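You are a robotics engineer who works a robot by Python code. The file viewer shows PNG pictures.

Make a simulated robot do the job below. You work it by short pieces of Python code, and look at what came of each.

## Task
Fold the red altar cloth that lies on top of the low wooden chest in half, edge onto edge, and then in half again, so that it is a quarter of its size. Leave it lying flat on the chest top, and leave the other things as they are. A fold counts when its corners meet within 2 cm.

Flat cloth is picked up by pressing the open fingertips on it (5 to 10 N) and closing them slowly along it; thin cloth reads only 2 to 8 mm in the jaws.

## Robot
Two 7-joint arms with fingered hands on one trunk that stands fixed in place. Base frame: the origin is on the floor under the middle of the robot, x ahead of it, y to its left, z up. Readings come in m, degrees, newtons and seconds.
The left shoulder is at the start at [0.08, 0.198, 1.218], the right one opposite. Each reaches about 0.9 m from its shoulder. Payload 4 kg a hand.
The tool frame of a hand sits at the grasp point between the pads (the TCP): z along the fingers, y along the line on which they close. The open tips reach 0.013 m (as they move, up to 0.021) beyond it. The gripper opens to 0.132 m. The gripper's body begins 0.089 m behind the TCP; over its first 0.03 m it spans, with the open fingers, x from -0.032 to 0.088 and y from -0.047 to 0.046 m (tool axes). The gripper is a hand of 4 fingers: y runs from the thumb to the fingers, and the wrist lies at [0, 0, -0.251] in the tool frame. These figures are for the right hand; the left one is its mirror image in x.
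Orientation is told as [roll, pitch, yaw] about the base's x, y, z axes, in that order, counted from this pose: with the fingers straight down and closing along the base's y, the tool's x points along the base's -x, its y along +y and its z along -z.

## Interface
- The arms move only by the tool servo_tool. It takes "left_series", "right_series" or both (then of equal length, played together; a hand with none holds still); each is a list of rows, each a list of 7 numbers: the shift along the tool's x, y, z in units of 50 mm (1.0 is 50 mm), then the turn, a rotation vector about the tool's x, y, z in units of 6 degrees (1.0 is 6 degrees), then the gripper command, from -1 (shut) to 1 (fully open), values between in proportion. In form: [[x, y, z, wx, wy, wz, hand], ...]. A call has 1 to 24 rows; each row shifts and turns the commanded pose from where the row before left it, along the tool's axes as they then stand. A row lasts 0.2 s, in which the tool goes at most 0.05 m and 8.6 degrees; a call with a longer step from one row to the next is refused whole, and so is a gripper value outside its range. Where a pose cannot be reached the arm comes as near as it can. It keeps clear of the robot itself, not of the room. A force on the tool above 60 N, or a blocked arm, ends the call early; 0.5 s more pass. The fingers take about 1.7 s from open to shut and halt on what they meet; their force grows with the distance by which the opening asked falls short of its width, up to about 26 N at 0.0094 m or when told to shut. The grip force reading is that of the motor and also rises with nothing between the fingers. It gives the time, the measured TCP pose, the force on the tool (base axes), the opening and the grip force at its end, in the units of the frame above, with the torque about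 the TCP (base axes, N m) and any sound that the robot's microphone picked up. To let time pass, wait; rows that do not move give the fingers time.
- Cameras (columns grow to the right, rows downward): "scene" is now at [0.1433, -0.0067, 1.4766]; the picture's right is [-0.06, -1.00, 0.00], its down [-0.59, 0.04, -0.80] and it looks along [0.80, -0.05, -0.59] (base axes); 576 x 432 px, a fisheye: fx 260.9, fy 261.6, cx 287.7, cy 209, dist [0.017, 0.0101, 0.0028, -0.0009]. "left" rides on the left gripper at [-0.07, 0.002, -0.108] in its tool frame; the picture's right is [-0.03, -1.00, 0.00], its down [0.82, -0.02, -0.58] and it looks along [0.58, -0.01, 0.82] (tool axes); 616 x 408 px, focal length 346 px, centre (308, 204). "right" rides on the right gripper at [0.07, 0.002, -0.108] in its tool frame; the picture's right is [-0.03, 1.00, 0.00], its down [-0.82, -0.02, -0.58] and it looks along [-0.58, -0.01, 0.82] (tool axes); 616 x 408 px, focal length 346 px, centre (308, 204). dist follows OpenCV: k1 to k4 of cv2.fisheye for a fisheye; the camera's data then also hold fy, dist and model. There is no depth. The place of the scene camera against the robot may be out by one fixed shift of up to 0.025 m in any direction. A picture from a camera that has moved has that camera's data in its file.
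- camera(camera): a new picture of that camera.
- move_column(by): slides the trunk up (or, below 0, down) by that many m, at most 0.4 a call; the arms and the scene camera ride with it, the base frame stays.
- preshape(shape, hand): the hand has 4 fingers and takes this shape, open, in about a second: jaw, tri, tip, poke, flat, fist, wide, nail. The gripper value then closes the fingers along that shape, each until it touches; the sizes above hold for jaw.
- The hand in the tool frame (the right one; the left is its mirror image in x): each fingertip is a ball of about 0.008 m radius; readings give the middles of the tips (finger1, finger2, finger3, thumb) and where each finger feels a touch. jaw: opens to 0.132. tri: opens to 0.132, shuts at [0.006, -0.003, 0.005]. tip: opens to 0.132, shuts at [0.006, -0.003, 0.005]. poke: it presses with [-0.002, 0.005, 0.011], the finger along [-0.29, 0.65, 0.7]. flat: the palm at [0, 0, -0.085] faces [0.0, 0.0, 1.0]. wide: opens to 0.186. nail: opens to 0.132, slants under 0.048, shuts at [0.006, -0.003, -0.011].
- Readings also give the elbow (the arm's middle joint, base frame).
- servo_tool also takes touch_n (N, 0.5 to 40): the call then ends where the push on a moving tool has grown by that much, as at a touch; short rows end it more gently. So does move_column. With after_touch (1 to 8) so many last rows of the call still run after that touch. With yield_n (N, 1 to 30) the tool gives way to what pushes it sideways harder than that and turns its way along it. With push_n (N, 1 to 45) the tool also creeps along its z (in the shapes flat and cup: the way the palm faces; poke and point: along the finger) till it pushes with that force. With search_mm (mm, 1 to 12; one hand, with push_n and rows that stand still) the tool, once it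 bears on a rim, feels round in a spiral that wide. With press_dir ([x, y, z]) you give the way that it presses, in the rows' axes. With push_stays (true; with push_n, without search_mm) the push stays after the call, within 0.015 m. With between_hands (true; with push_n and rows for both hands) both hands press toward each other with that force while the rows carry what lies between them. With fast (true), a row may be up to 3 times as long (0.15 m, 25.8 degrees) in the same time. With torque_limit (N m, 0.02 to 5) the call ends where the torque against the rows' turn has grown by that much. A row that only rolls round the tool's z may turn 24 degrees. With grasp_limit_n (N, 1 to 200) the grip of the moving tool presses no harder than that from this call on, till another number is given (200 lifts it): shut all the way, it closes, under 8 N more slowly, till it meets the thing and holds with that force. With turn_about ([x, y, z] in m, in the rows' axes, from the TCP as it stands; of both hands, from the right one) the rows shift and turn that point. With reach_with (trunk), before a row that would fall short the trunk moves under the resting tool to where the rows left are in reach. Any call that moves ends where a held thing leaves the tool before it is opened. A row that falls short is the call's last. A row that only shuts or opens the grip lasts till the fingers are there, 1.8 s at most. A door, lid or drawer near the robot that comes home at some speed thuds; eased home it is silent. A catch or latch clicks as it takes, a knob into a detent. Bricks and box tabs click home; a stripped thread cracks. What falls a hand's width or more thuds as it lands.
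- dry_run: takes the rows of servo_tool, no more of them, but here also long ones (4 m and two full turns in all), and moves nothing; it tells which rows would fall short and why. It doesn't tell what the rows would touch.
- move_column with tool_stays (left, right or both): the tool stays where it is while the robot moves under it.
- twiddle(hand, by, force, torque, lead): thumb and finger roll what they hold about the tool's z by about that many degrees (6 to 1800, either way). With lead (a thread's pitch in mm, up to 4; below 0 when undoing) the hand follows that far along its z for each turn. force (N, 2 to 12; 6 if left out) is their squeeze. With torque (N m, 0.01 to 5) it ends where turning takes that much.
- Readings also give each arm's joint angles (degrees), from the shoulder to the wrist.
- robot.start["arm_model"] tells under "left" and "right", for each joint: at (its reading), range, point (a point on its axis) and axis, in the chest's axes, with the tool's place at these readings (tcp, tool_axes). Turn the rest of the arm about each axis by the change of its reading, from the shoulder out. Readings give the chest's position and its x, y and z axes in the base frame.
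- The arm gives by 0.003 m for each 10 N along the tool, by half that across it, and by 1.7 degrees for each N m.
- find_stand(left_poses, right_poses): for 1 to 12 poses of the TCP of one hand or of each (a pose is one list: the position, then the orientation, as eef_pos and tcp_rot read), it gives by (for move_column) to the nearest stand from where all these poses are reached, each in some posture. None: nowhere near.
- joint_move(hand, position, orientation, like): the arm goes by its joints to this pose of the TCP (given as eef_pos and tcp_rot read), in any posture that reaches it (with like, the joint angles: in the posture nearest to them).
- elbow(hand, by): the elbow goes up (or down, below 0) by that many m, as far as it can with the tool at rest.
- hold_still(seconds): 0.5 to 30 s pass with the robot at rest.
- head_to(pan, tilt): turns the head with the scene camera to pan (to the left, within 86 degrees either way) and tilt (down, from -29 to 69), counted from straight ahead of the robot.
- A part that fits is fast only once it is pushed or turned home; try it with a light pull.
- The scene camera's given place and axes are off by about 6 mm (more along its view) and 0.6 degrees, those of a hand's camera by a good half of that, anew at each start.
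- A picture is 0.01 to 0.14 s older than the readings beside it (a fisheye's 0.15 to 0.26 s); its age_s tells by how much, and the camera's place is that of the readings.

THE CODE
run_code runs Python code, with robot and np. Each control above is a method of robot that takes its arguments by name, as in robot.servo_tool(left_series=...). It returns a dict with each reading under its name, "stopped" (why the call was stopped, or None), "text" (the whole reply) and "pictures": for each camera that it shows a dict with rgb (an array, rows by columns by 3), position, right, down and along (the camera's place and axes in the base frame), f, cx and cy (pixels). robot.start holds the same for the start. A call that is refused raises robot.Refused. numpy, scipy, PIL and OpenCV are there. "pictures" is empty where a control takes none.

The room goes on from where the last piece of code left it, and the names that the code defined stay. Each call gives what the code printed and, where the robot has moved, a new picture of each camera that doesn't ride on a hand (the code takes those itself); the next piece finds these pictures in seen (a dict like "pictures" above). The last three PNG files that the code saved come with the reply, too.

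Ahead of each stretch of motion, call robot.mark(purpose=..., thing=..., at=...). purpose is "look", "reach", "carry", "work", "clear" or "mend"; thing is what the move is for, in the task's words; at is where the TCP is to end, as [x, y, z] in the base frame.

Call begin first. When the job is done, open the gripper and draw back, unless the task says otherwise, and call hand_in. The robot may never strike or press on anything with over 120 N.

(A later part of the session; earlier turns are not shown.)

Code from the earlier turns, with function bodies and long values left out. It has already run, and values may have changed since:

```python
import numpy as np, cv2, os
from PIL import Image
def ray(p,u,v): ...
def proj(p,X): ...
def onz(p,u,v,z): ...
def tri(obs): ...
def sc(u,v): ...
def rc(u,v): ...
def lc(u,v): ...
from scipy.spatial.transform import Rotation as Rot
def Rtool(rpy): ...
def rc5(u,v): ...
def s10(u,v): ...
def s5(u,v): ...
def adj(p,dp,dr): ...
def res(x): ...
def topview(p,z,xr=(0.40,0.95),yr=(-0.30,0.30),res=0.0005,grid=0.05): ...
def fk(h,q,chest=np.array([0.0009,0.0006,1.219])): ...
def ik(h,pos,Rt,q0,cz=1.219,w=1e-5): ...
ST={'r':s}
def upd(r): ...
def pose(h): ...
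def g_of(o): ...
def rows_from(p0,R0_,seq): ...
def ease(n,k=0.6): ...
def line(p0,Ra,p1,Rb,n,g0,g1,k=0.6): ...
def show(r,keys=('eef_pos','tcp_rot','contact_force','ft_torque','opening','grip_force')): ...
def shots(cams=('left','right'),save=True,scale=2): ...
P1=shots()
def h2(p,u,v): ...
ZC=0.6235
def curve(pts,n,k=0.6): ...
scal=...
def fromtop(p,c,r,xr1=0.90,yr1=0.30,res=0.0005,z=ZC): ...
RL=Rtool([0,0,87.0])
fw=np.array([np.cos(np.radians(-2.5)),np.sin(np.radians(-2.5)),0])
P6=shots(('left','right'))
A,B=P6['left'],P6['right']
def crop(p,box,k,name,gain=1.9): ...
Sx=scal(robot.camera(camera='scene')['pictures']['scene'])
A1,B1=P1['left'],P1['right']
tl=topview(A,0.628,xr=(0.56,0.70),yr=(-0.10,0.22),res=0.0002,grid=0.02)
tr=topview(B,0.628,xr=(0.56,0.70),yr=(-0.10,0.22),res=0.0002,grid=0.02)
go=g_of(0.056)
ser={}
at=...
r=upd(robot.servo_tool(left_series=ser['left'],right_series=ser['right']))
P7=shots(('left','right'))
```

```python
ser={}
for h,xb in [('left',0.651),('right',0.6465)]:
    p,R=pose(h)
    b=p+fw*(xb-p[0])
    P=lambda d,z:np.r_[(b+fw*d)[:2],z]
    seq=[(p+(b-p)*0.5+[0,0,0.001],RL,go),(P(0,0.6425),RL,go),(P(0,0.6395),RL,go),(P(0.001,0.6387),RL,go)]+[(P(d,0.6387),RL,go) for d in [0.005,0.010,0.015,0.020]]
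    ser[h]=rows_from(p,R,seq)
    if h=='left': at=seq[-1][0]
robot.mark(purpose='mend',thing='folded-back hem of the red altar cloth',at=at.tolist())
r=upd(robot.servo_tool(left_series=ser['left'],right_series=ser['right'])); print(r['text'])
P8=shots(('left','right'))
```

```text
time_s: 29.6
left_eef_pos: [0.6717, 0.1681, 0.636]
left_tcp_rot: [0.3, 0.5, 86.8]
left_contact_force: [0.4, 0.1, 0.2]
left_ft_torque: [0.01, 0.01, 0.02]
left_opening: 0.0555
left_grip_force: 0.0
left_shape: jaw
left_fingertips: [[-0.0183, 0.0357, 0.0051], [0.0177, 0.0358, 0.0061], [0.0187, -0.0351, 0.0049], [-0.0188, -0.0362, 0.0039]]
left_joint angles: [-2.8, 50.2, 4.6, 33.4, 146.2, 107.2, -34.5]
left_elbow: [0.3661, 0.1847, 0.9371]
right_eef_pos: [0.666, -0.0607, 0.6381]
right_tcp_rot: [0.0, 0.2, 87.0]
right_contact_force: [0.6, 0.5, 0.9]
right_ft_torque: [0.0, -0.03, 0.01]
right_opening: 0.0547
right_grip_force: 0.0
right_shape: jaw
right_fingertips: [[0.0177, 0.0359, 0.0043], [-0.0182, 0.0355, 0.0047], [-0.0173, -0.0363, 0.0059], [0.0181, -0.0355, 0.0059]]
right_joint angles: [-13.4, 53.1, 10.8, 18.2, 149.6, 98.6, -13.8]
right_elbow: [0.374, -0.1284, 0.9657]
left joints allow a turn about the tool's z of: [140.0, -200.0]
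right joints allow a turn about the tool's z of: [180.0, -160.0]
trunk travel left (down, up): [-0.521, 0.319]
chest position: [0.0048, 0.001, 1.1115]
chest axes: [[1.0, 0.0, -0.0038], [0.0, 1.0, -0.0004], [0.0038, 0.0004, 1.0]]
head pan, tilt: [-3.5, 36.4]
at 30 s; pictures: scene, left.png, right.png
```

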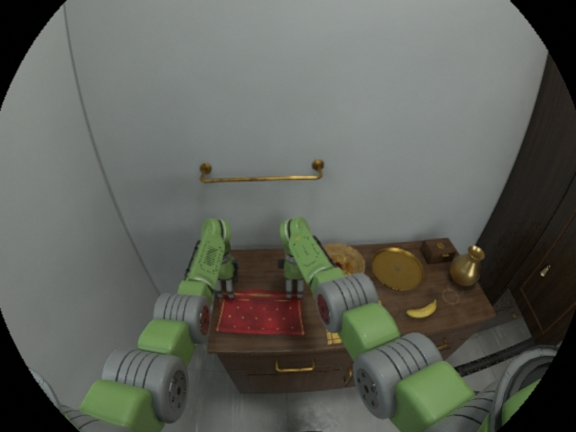

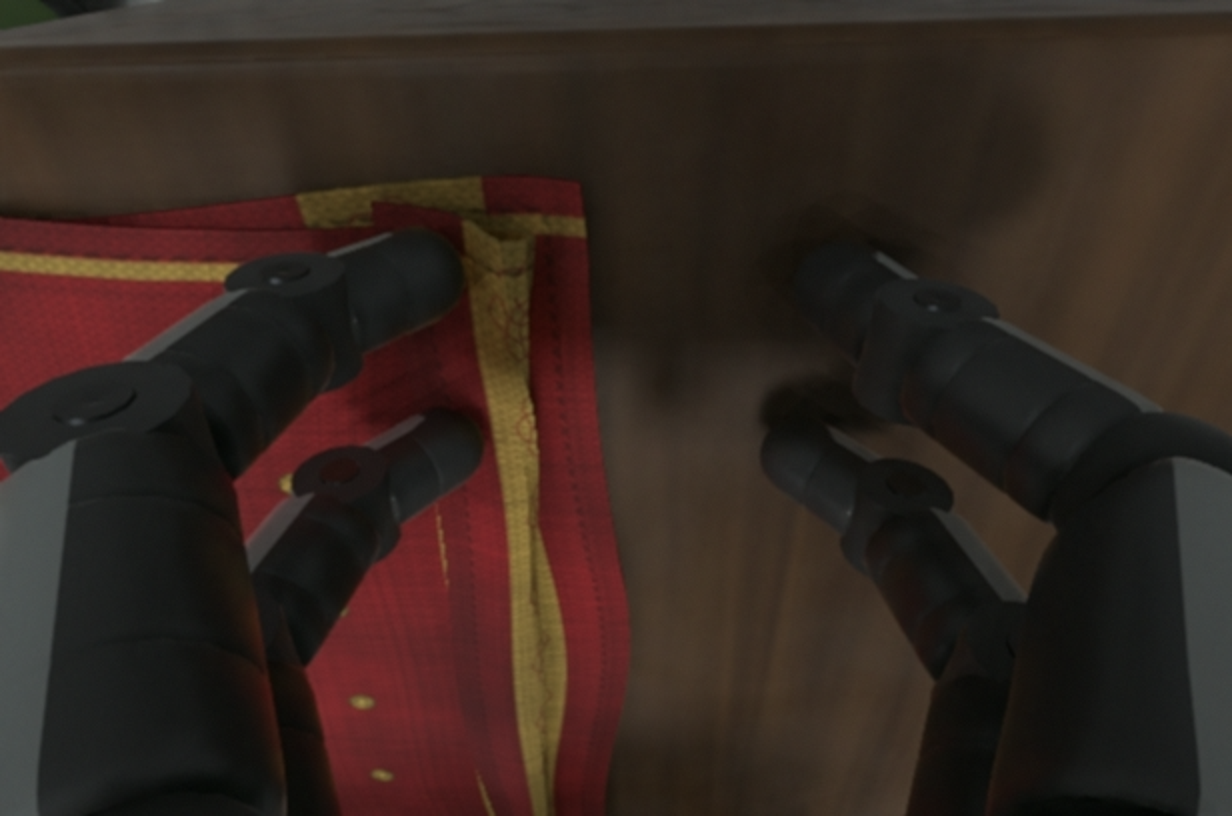

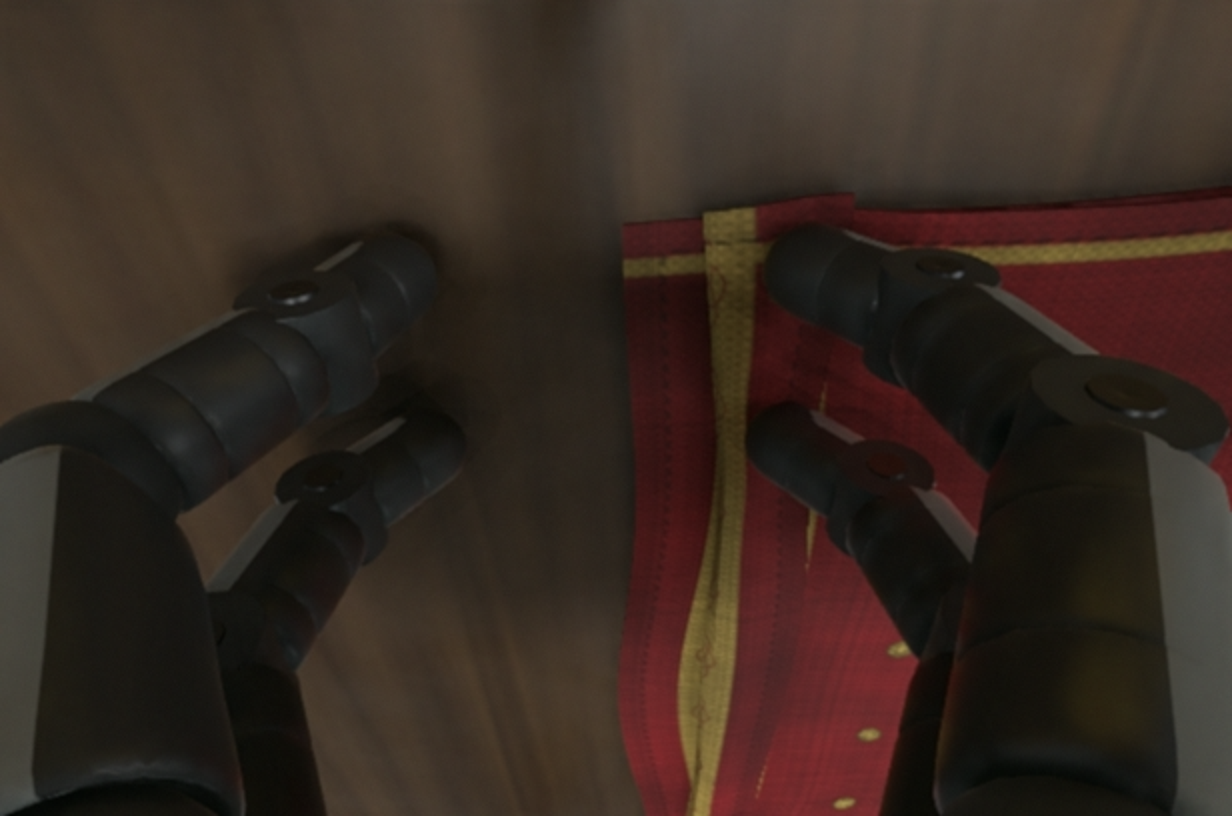

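```python
def pairtop(P,z=0.625,xr=(0.57,0.71),yr=(-0.10,0.22),res=0.0002,gain=1.4):
    tl=topview(P['left'],z,xr=xr,yr=yr,res=res,grid=0.02)
    tr=topview(P['right'],z,xr=xr,yr=yr,res=res,grid=0.02)
    return Image.fromarray(np.vstack([tl,tr])).point(lambda v:min(255,int(v*gain)))
pairtop(P7).save('t7.png');pairtop(P8).save('t8.png')
Sx=scal(seen['scene'])
Image.fromarray(topview(Sx,ZC,xr=(0.42,0.72),yr=(-0.14,0.26),res=0.0003,grid=0.02)).save('topS.png')
```

```text
at 30 s; pictures: t7.png, t8.png, topS.png
```

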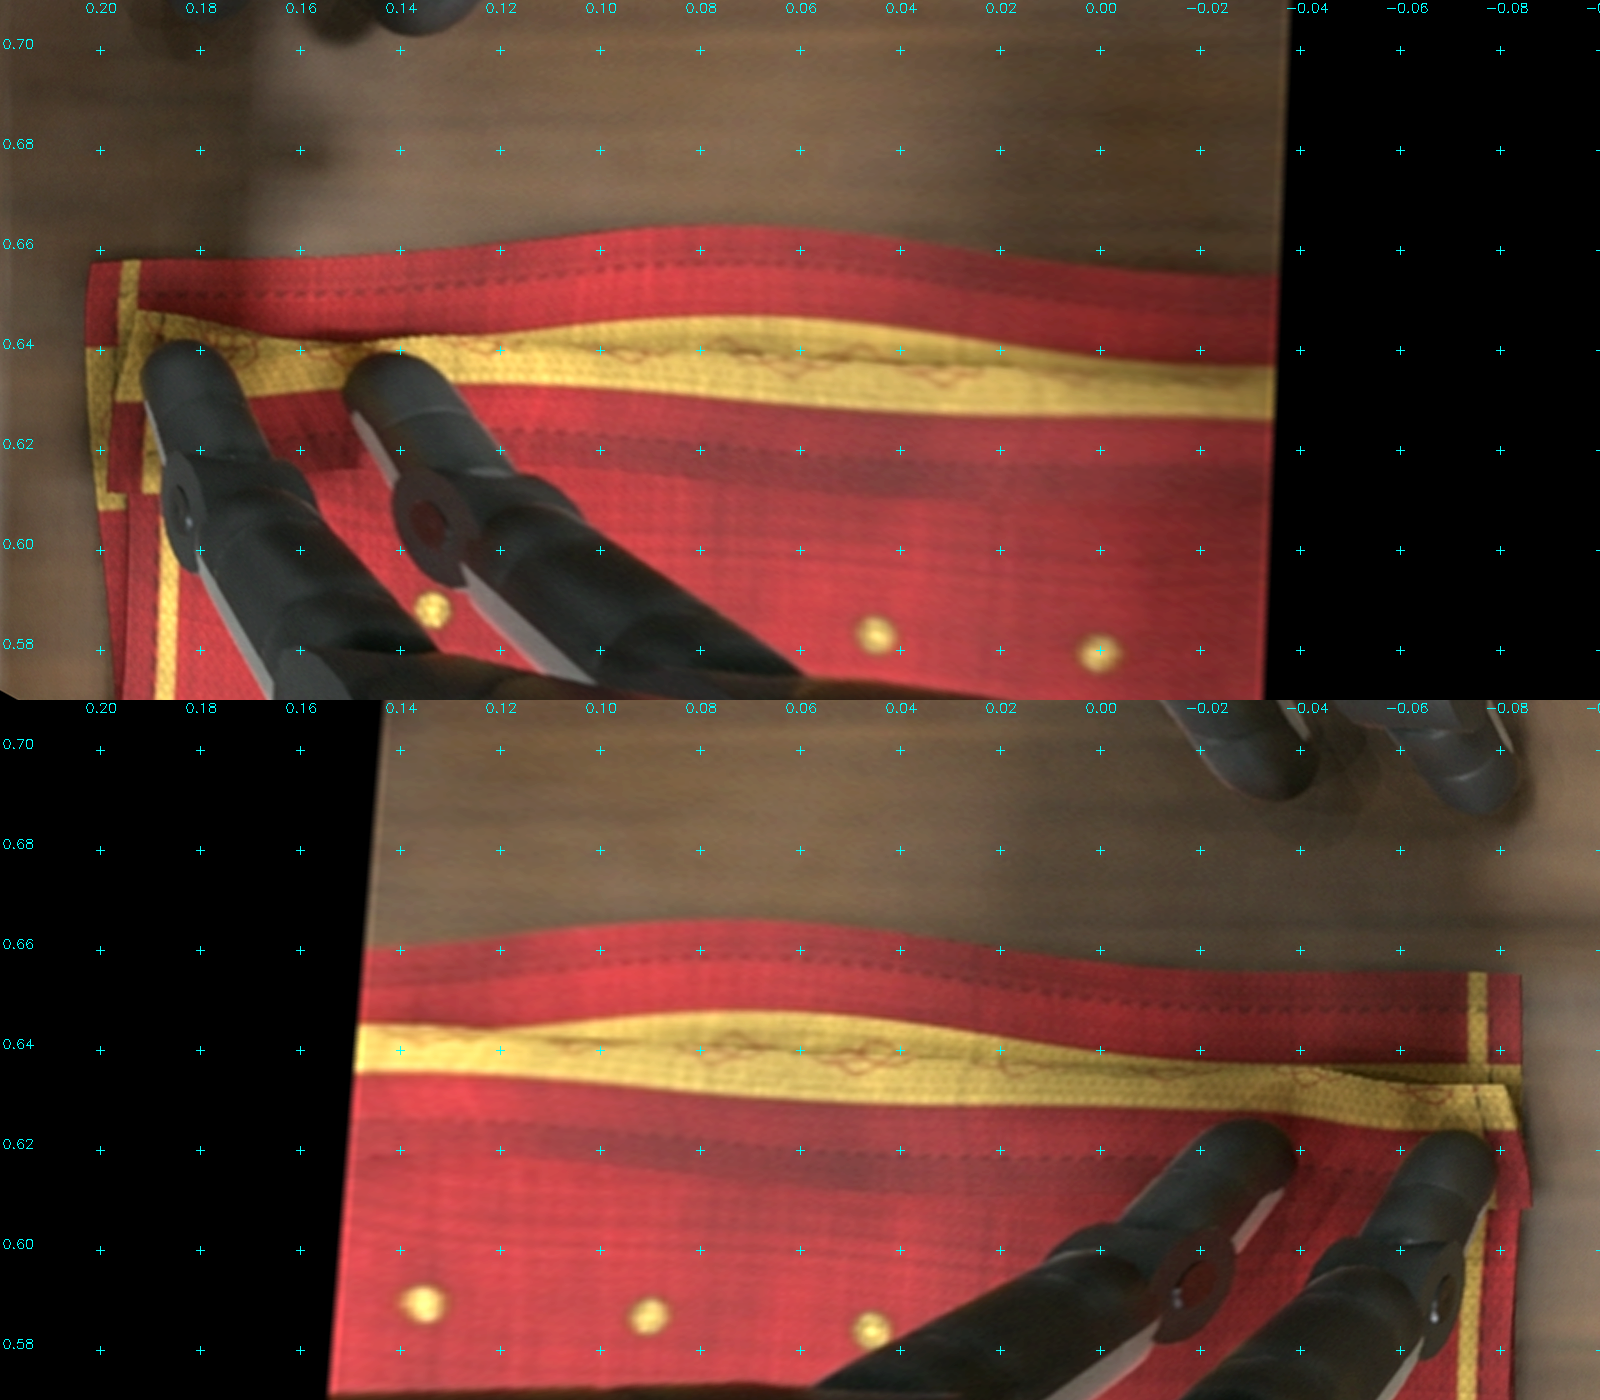

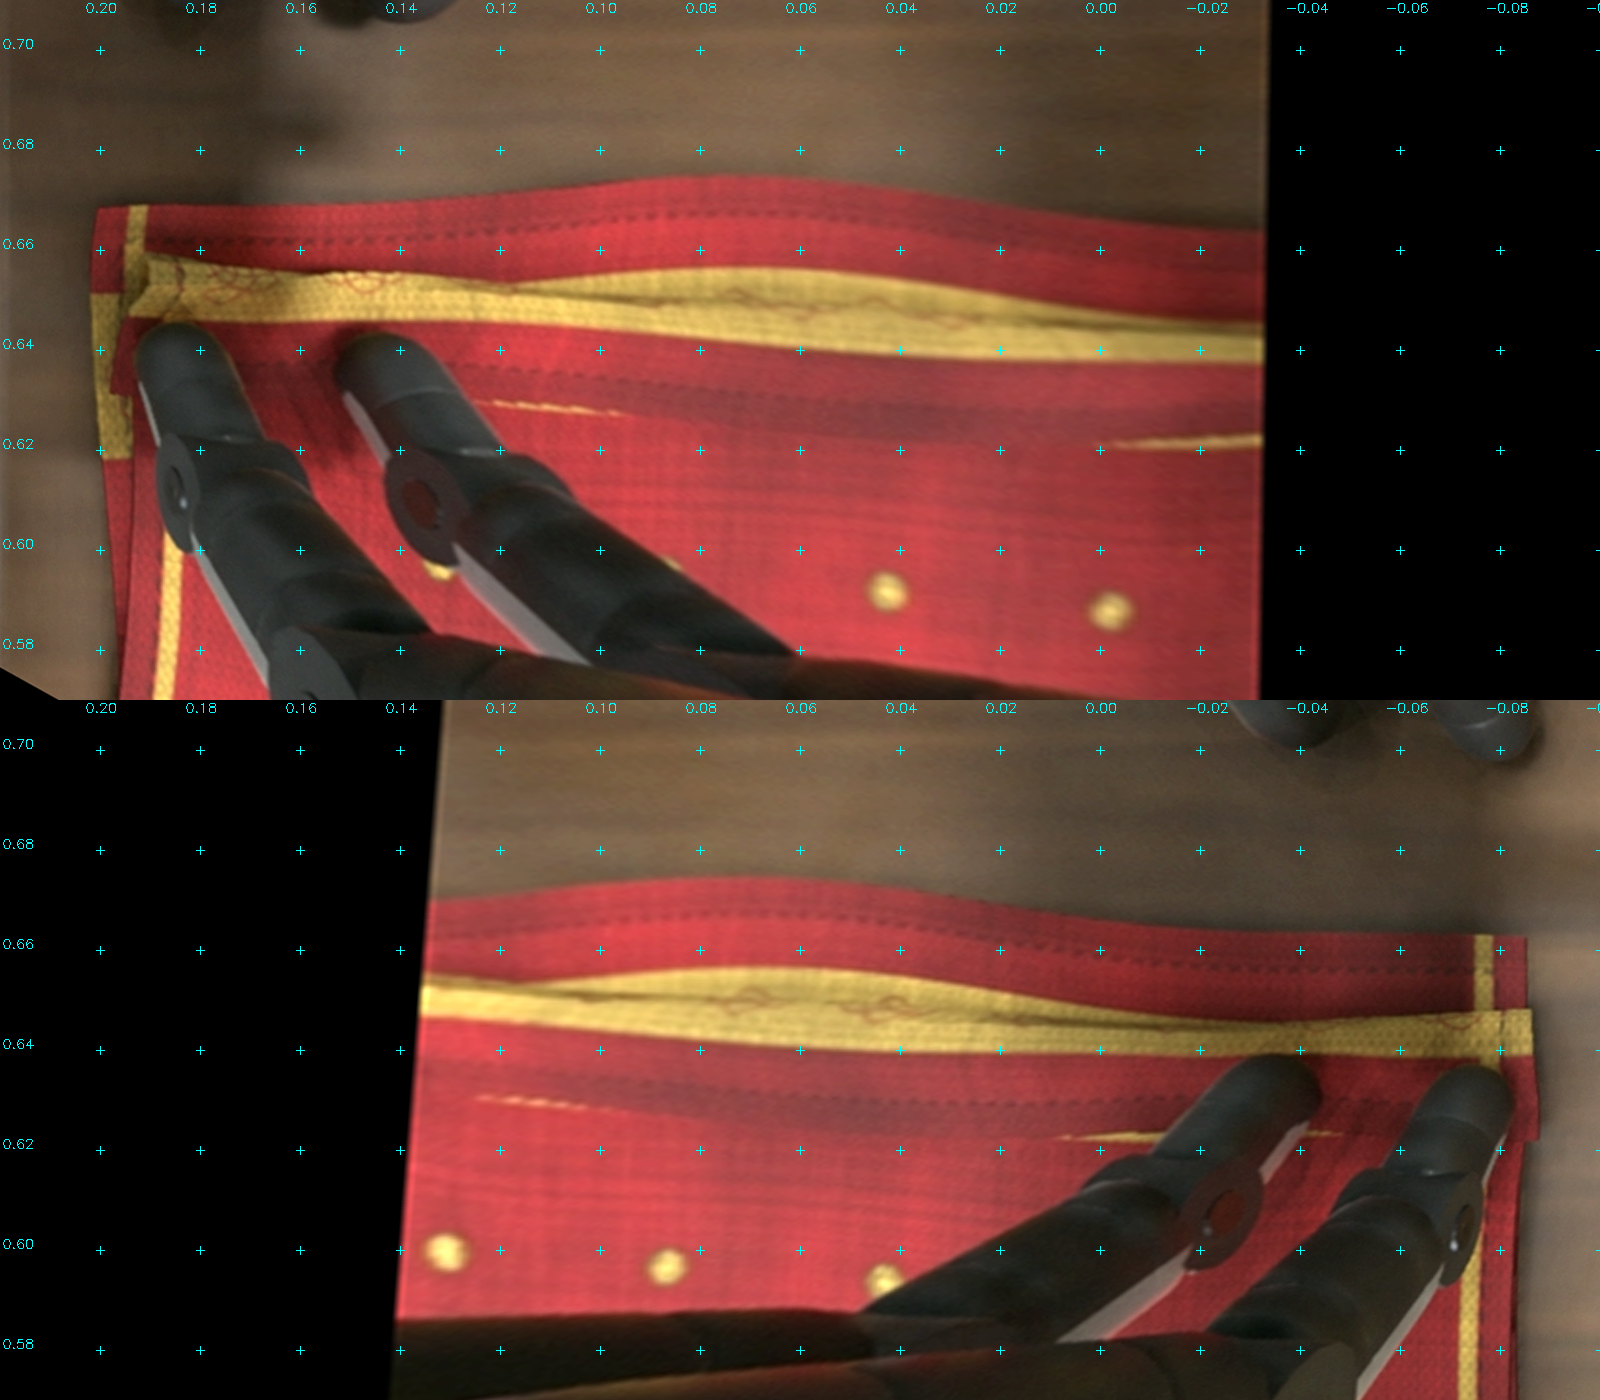

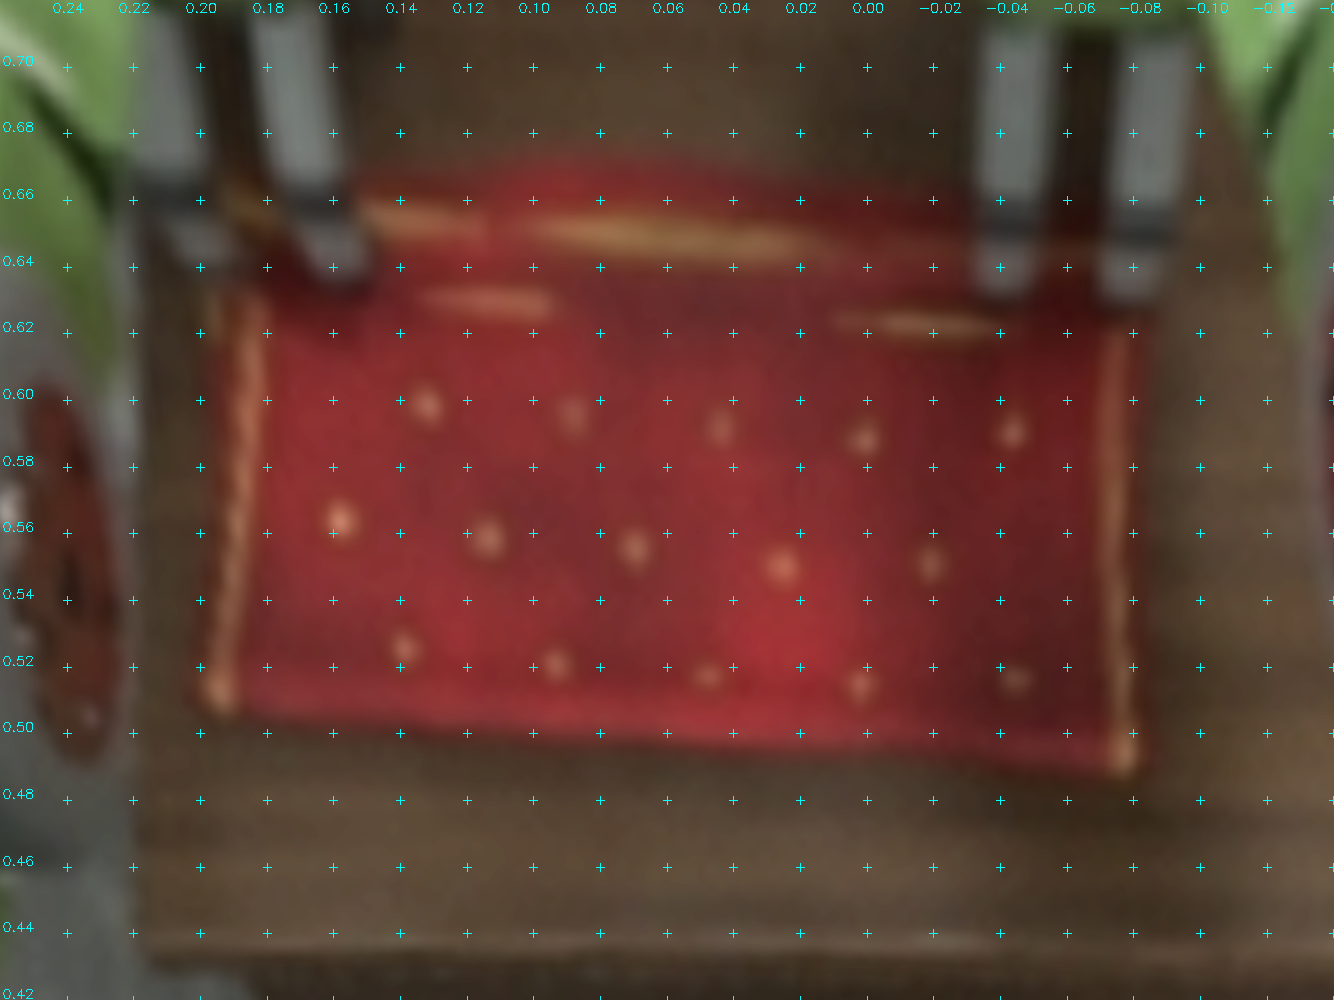

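```python
def Ry(a): return Rot.from_euler('y',a,degrees=True).as_matrix()
def Rx(a): return Rot.from_euler('x',a,degrees=True).as_matrix()
def Rz(a): return Rot.from_euler('z',a,degrees=True).as_matrix()
RT=Ry(-1.5)@RL
ser={}
for h,tg in [('left',[0.6245,0.167]),('right',[0.6155,-0.057])]:
    p,R=pose(h)
    a=np.r_[p[:2],0.650]; b=np.r_[tg,0.650]
    seq=[(np.r_[p[:2],0.645],R,go)]+line(a,R,b,RT,5,go,g_of(0.007))+[(np.r_[tg,0.644],RT,g_of(0.007)),(np.r_[tg,0.638],RT,g_of(0.007))]
    ser[h]=rows_from(p,R,seq)
robot.mark(purpose='mend',thing='folded-back hem of the red altar cloth',at=[0.64,0.167,0.635])
r=upd(robot.servo_tool(left_series=ser['left'],right_series=ser['right'])); show(r,('eef_pos','tcp_rot','contact_force','opening','fingertips'))
P9=shots(('left','right'))
```

```text
t 32.2 stopped None chest [0.0043, 0.001, 1.1115]
left eef_pos=[0.6241, 0.1659, 0.6408] tcp_rot=[-1.5, -0.5, 87.6] contact_force=[-1.0, -0.4, -0.1] opening=0.0063 fingertips=[[-0.0179, 0.0114, 0.0045], [0.0177, 0.0108, 0.0054], [0.0181, -0.0115, 0.0043], [-0.0177, -0.0106, 0.0043]]
right eef_pos=[0.6151, -0.054, 0.6397] tcp_rot=[-1.4, -0.4, 87.0] contact_force=[-0.1, -0.5, -0.5] opening=0.0067 fingertips=[[0.0176, 0.0115, 0.0052], [-0.0181, 0.0104, 0.0053], [-0.0178, -0.0109, 0.0052], [0.0174, -0.0118, 0.0053]]
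at 32 s; pictures: scene, left.png, right.png
```

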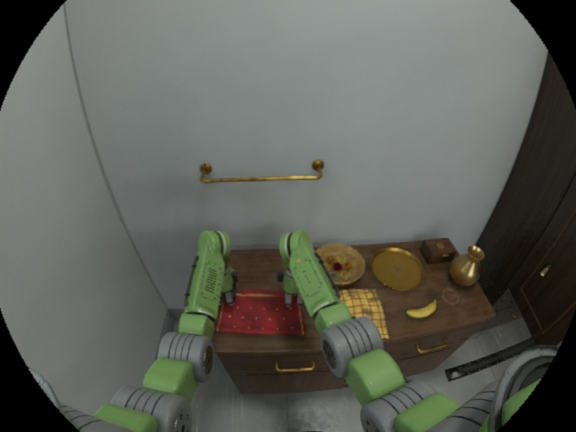

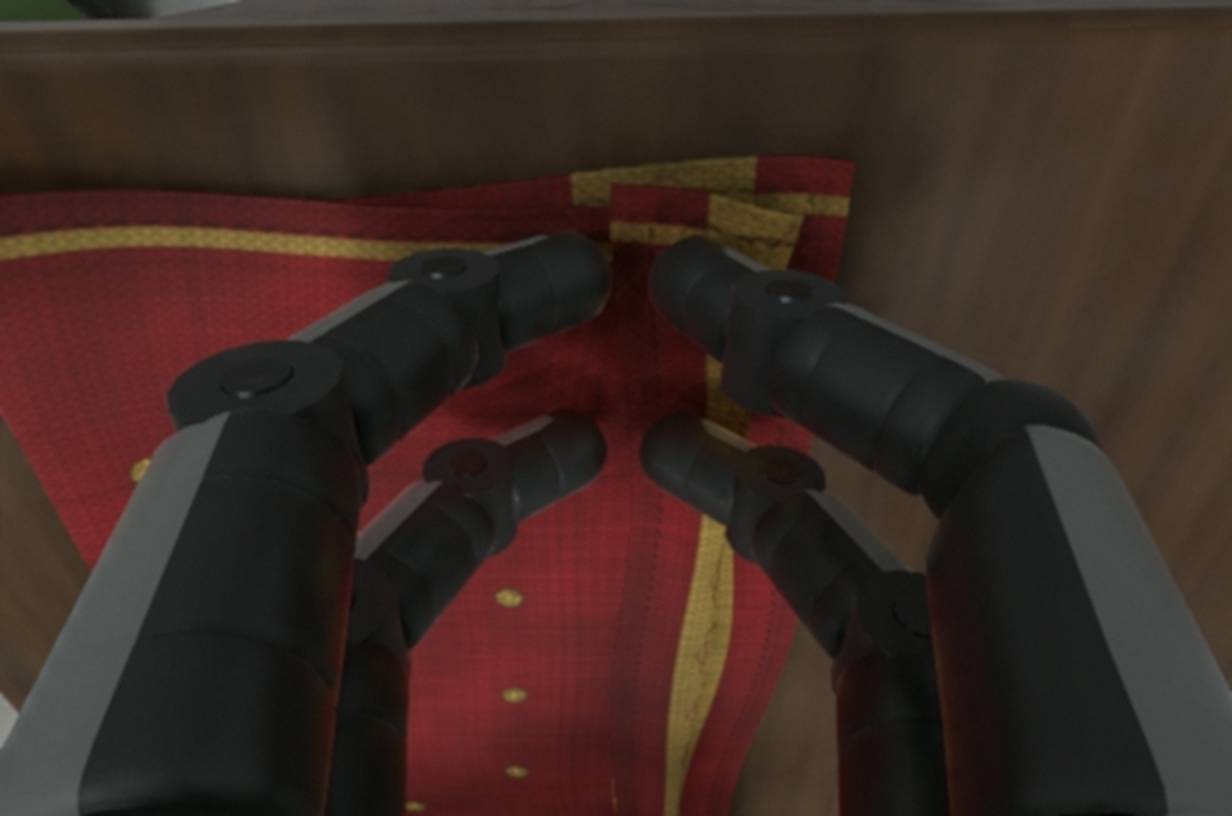

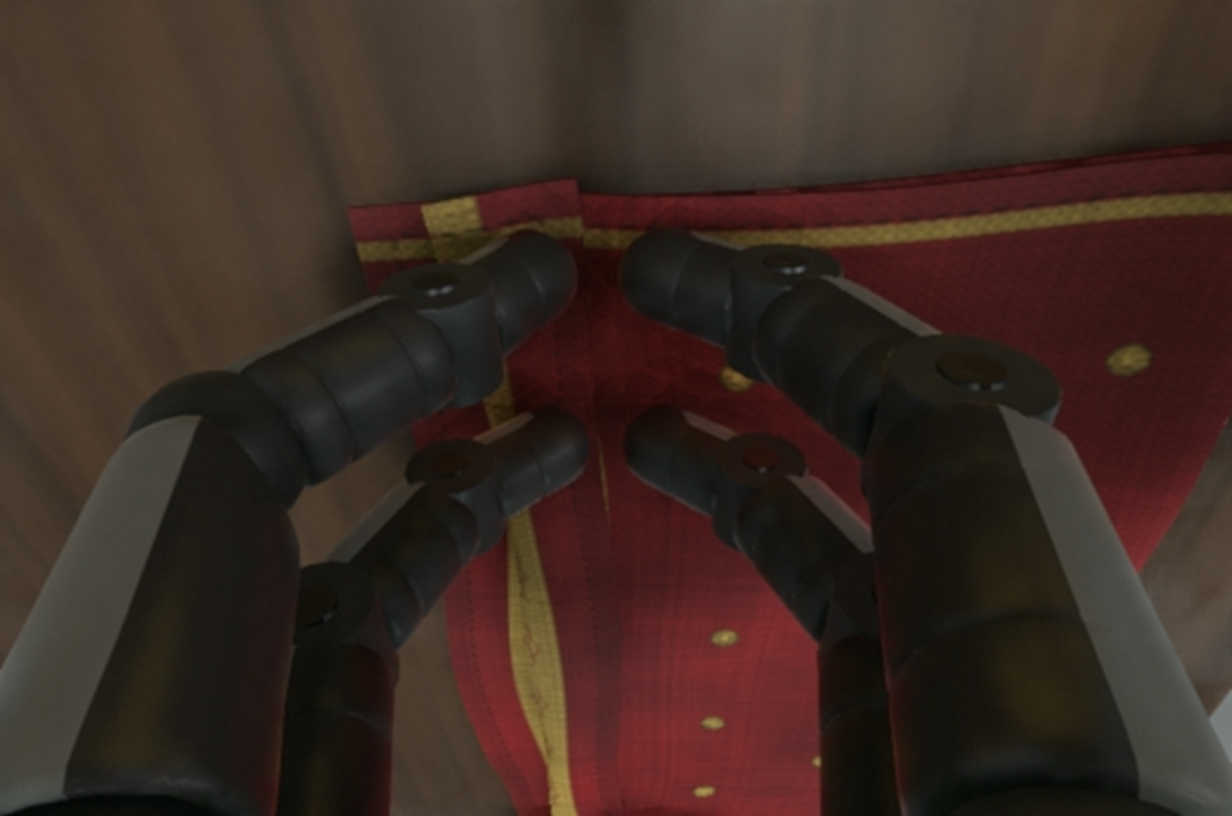

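```python
ser={}
for h,back in [('left',0.005),('right',0.001)]:
    p,R=pose(h)
    b=p-fw*back
    seq=[(b,R,g_of(0.007)),(b+[0,0,-0.003],R,g_of(0.007)),(b+[0,0,-0.004],R,g_of(0.007))]
    for o in np.linspace(0.007,0.039,9)[1:]:
        seq.append((b+[0,0,-0.004]+fw*(o-0.007)/2,R,g_of(o)))
    ser[h]=rows_from(p,R,seq)
r=upd(robot.servo_tool(left_series=ser['left'],right_series=ser['right'],push_n=2.5)); show(r,('eef_pos','tcp_rot','contact_force','opening','fingertips'))
P10=shots(('left','right'))
pairtop(P10).save('t.png')
```

```text
t 34.9 stopped None chest [0.0032, 0.0004, 1.1119]
left eef_pos=[0.6354, 0.167, 0.6352] tcp_rot=[-1.5, -0.4, 87.6] contact_force=[0.1, 0.0, -0.1] opening=0.0237 fingertips=[[-0.0183, 0.0092, 0.0011], [0.0177, 0.0094, 0.0003], [0.018, -0.0093, 0.0012], [-0.0184, -0.0133, 0.0018]]
right eef_pos=[0.6311, -0.0551, 0.6357] tcp_rot=[-1.2, -0.3, 87.1] contact_force=[0.7, -0.4, 4.9] opening=0.0406 fingertips=[[0.0178, 0.0321, 0.0052], [-0.0177, 0.0266, 0.0056], [-0.0182, -0.028, 0.0038], [0.0178, -0.0278, 0.0047]]
at 36 s; pictures: scene, left.png, right.png, t.png
```

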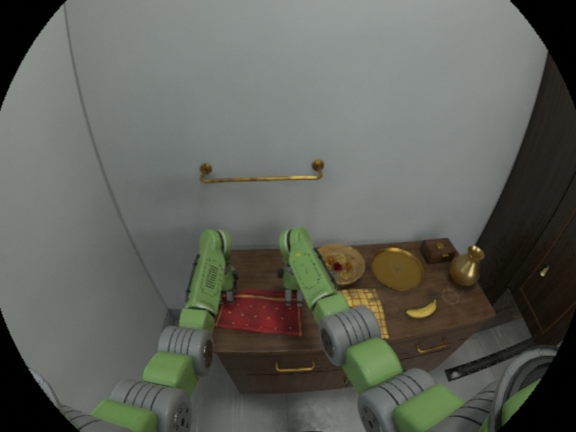

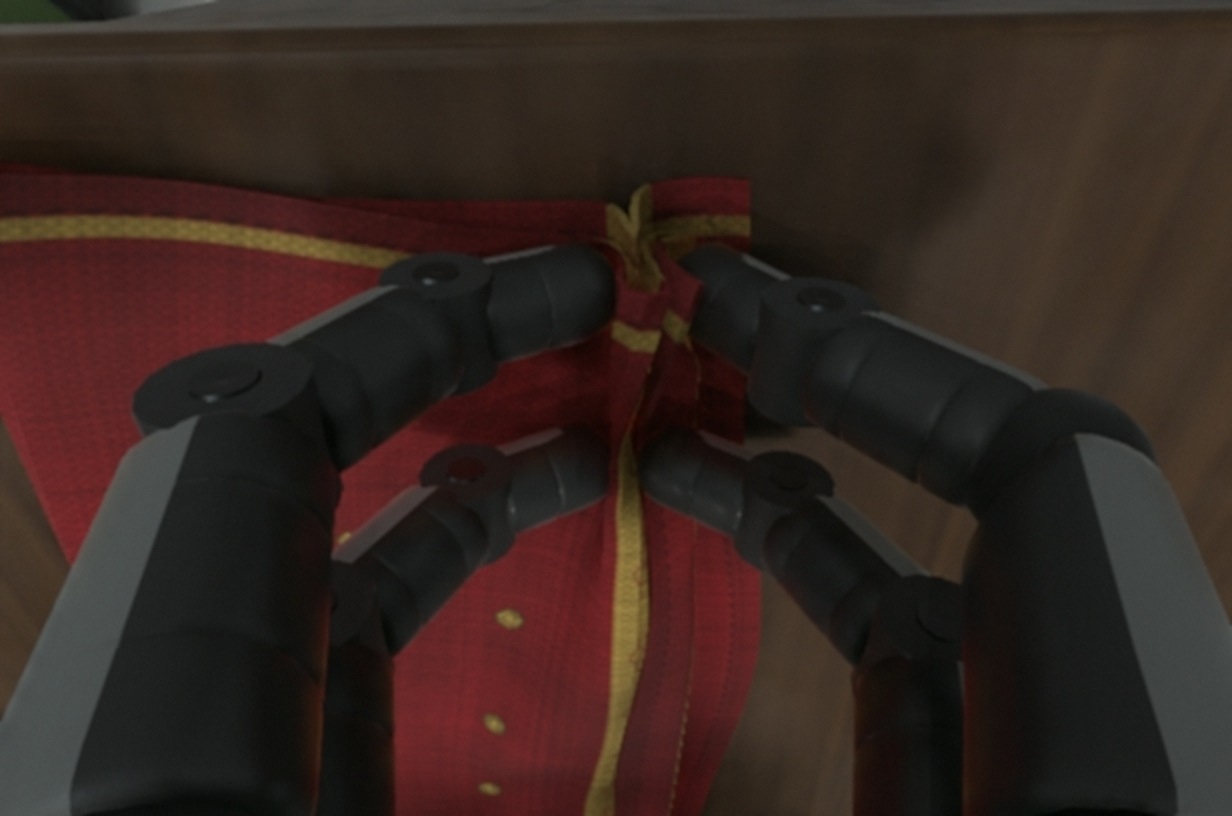

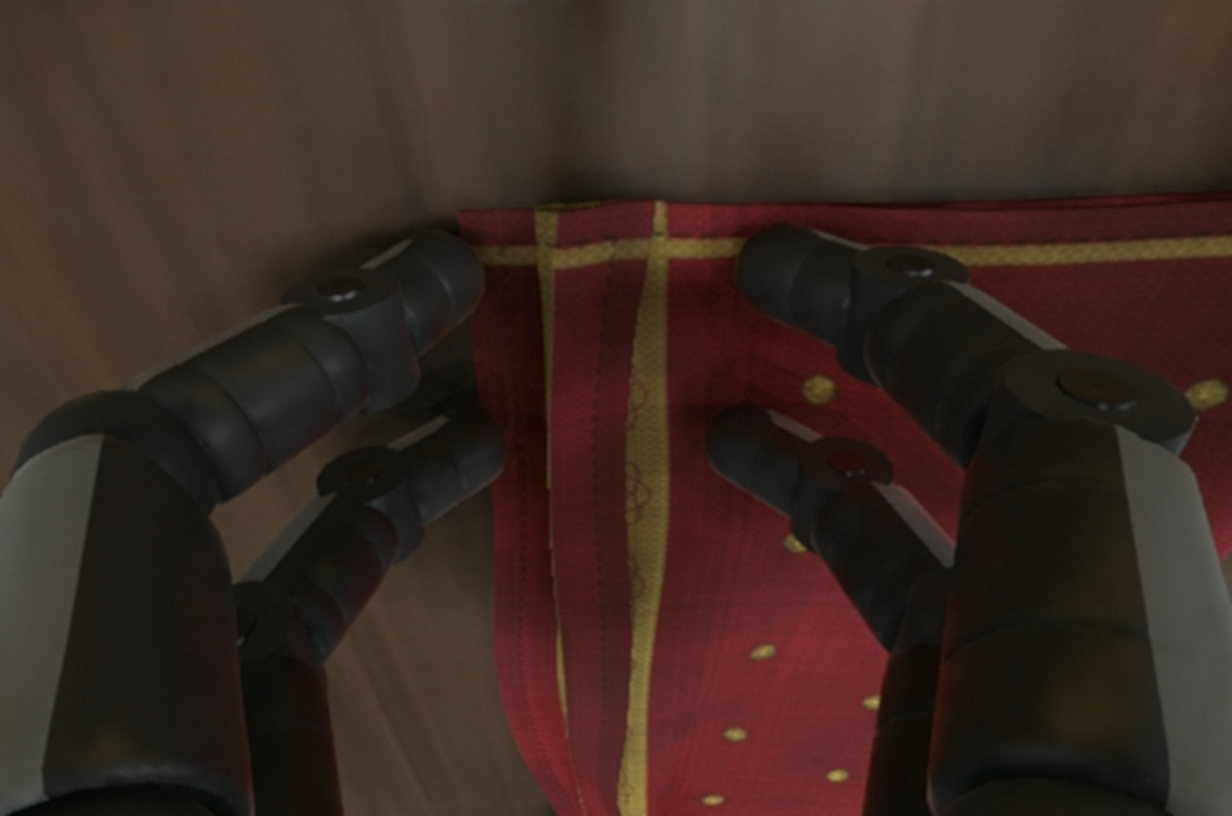

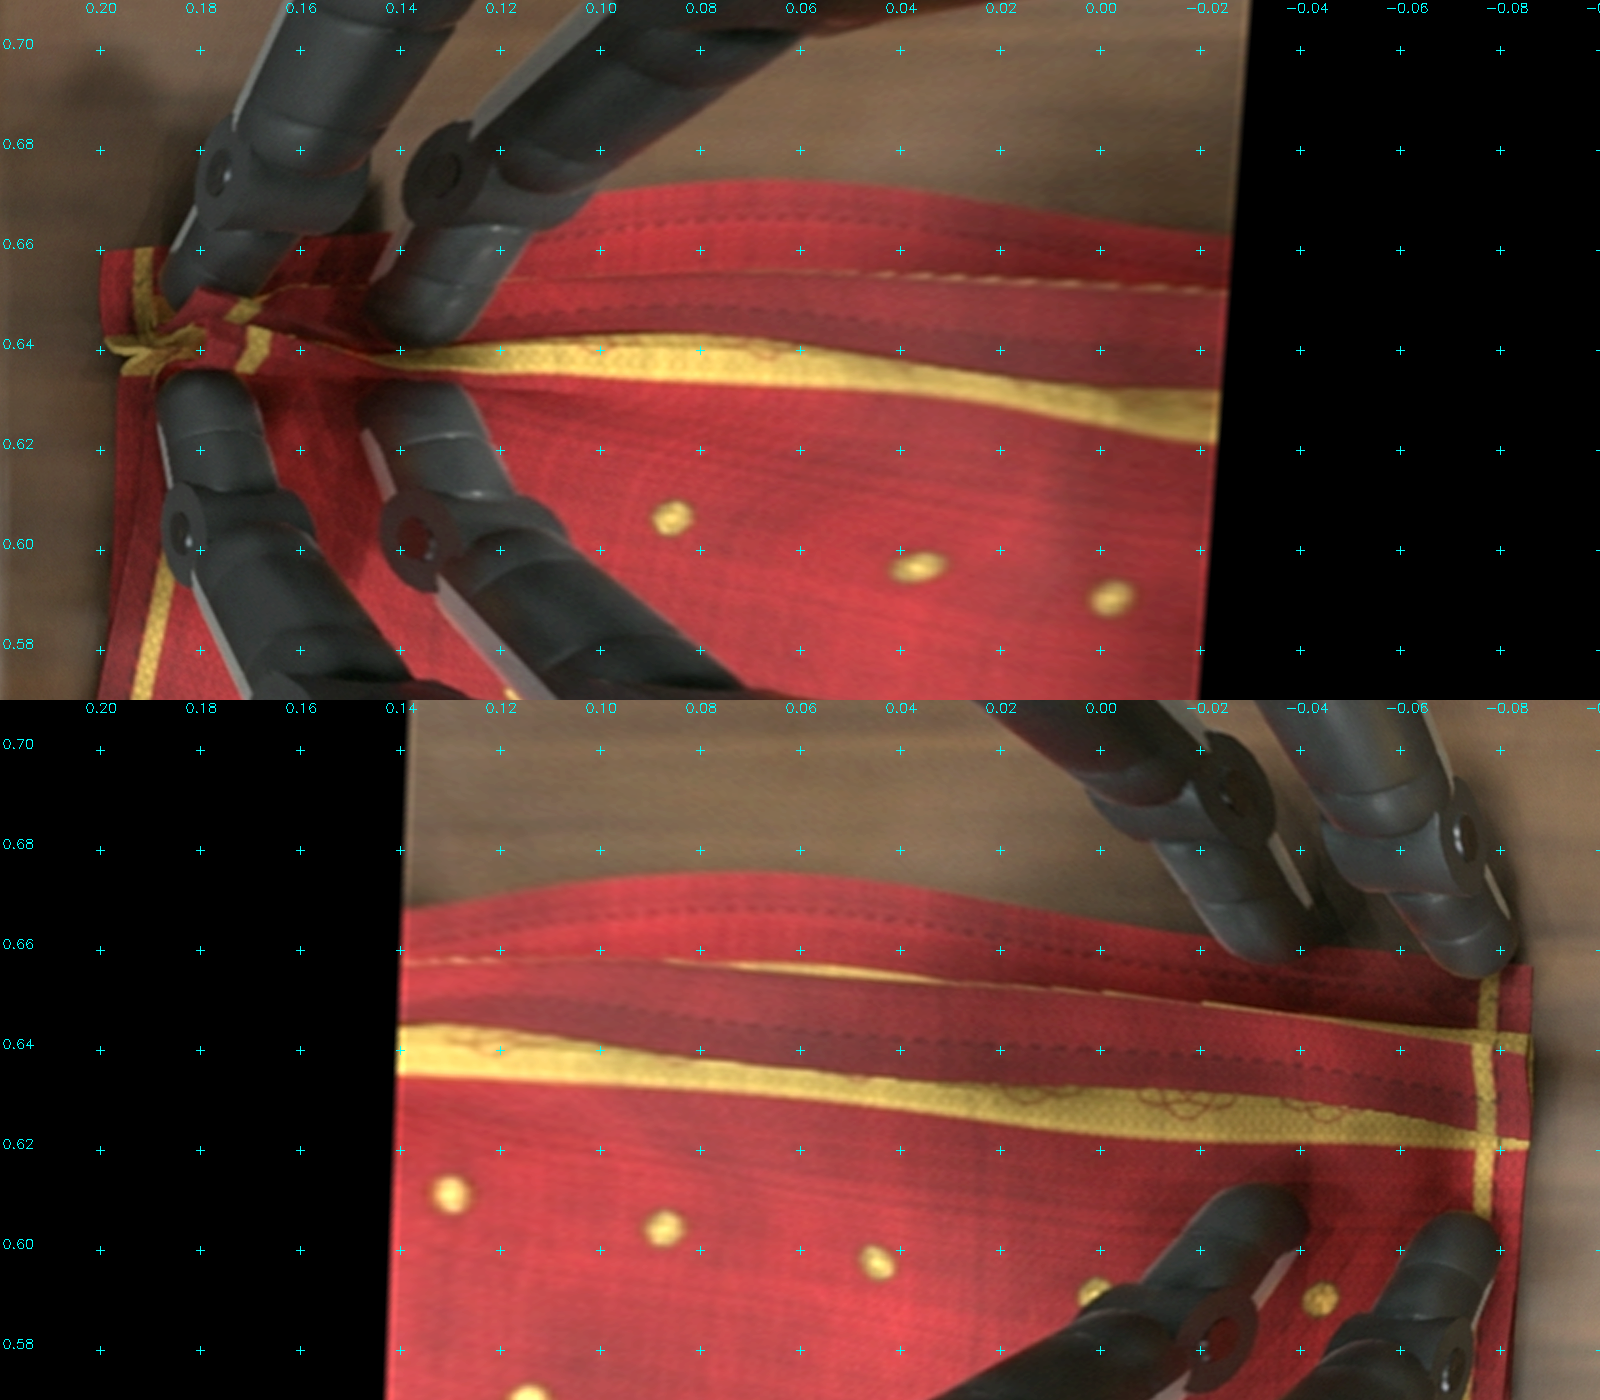

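```python
print(r['text'])
A,B=P10['left'],P10['right']
crop(A,(220,70,420,290),6,'l.png',2.0); crop(B,(200,80,420,280),6,'r.png',2.3)
Sx=scal(seen['scene'])
Image.fromarray(topview(Sx,ZC,xr=(0.42,0.72),yr=(-0.14,0.26),res=0.0003,grid=0.02)).save('topS.png')
```

```text
time_s: 34.9
left_eef_pos: [0.6354, 0.167, 0.6352]
left_tcp_rot: [-1.5, -0.4, 87.6]
left_contact_force: [0.1, 0.0, -0.1]
left_ft_torque: [-0.01, -0.01, 0.01]
left_opening: 0.0237
left_grip_force: 4.4
left_shape: jaw
left_fingertips: [[-0.0183, 0.0092, 0.0011], [0.0177, 0.0094, 0.0003], [0.018, -0.0093, 0.0012], [-0.0184, -0.0133, 0.0018]]
left_joint angles: [-3.5, 32.2, 16.5, 48.5, 139.9, 117.7, -38.6]
left_elbow: [0.3178, 0.1829, 0.8856]
right_eef_pos: [0.6311, -0.0551, 0.6357]
right_tcp_rot: [-1.2, -0.3, 87.1]
right_contact_force: [0.7, -0.4, 4.9]
right_ft_torque: [-0.08, 0.14, 0.05]
right_opening: 0.0406
right_grip_force: 0.1
right_shape: jaw
right_fingertips: [[0.0178, 0.0321, 0.0052], [-0.0177, 0.0266, 0.0056], [-0.0182, -0.028, 0.0038], [0.0178, -0.0278, 0.0047]]
right_joint angles: [-14.6, 32.5, 30.4, 27.1, 145.6, 107.6, -16.8]
right_elbow: [0.33, -0.1302, 0.924]
left joints allow a turn about the tool's z of: [140.0, -210.0]
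right joints allow a turn about the tool's z of: [190.0, -160.0]
trunk travel left (down, up): [-0.521, 0.319]
chest position: [0.0032, 0.0004, 1.1119]
chest axes: [[1.0, -0.0001, -0.0031], [0.0001, 1.0, -0.0004], [0.0031, 0.0004, 1.0]]
head pan, tilt: [-3.5, 36.4]
at 36 s; pictures: l.png, r.png, topS.png
```

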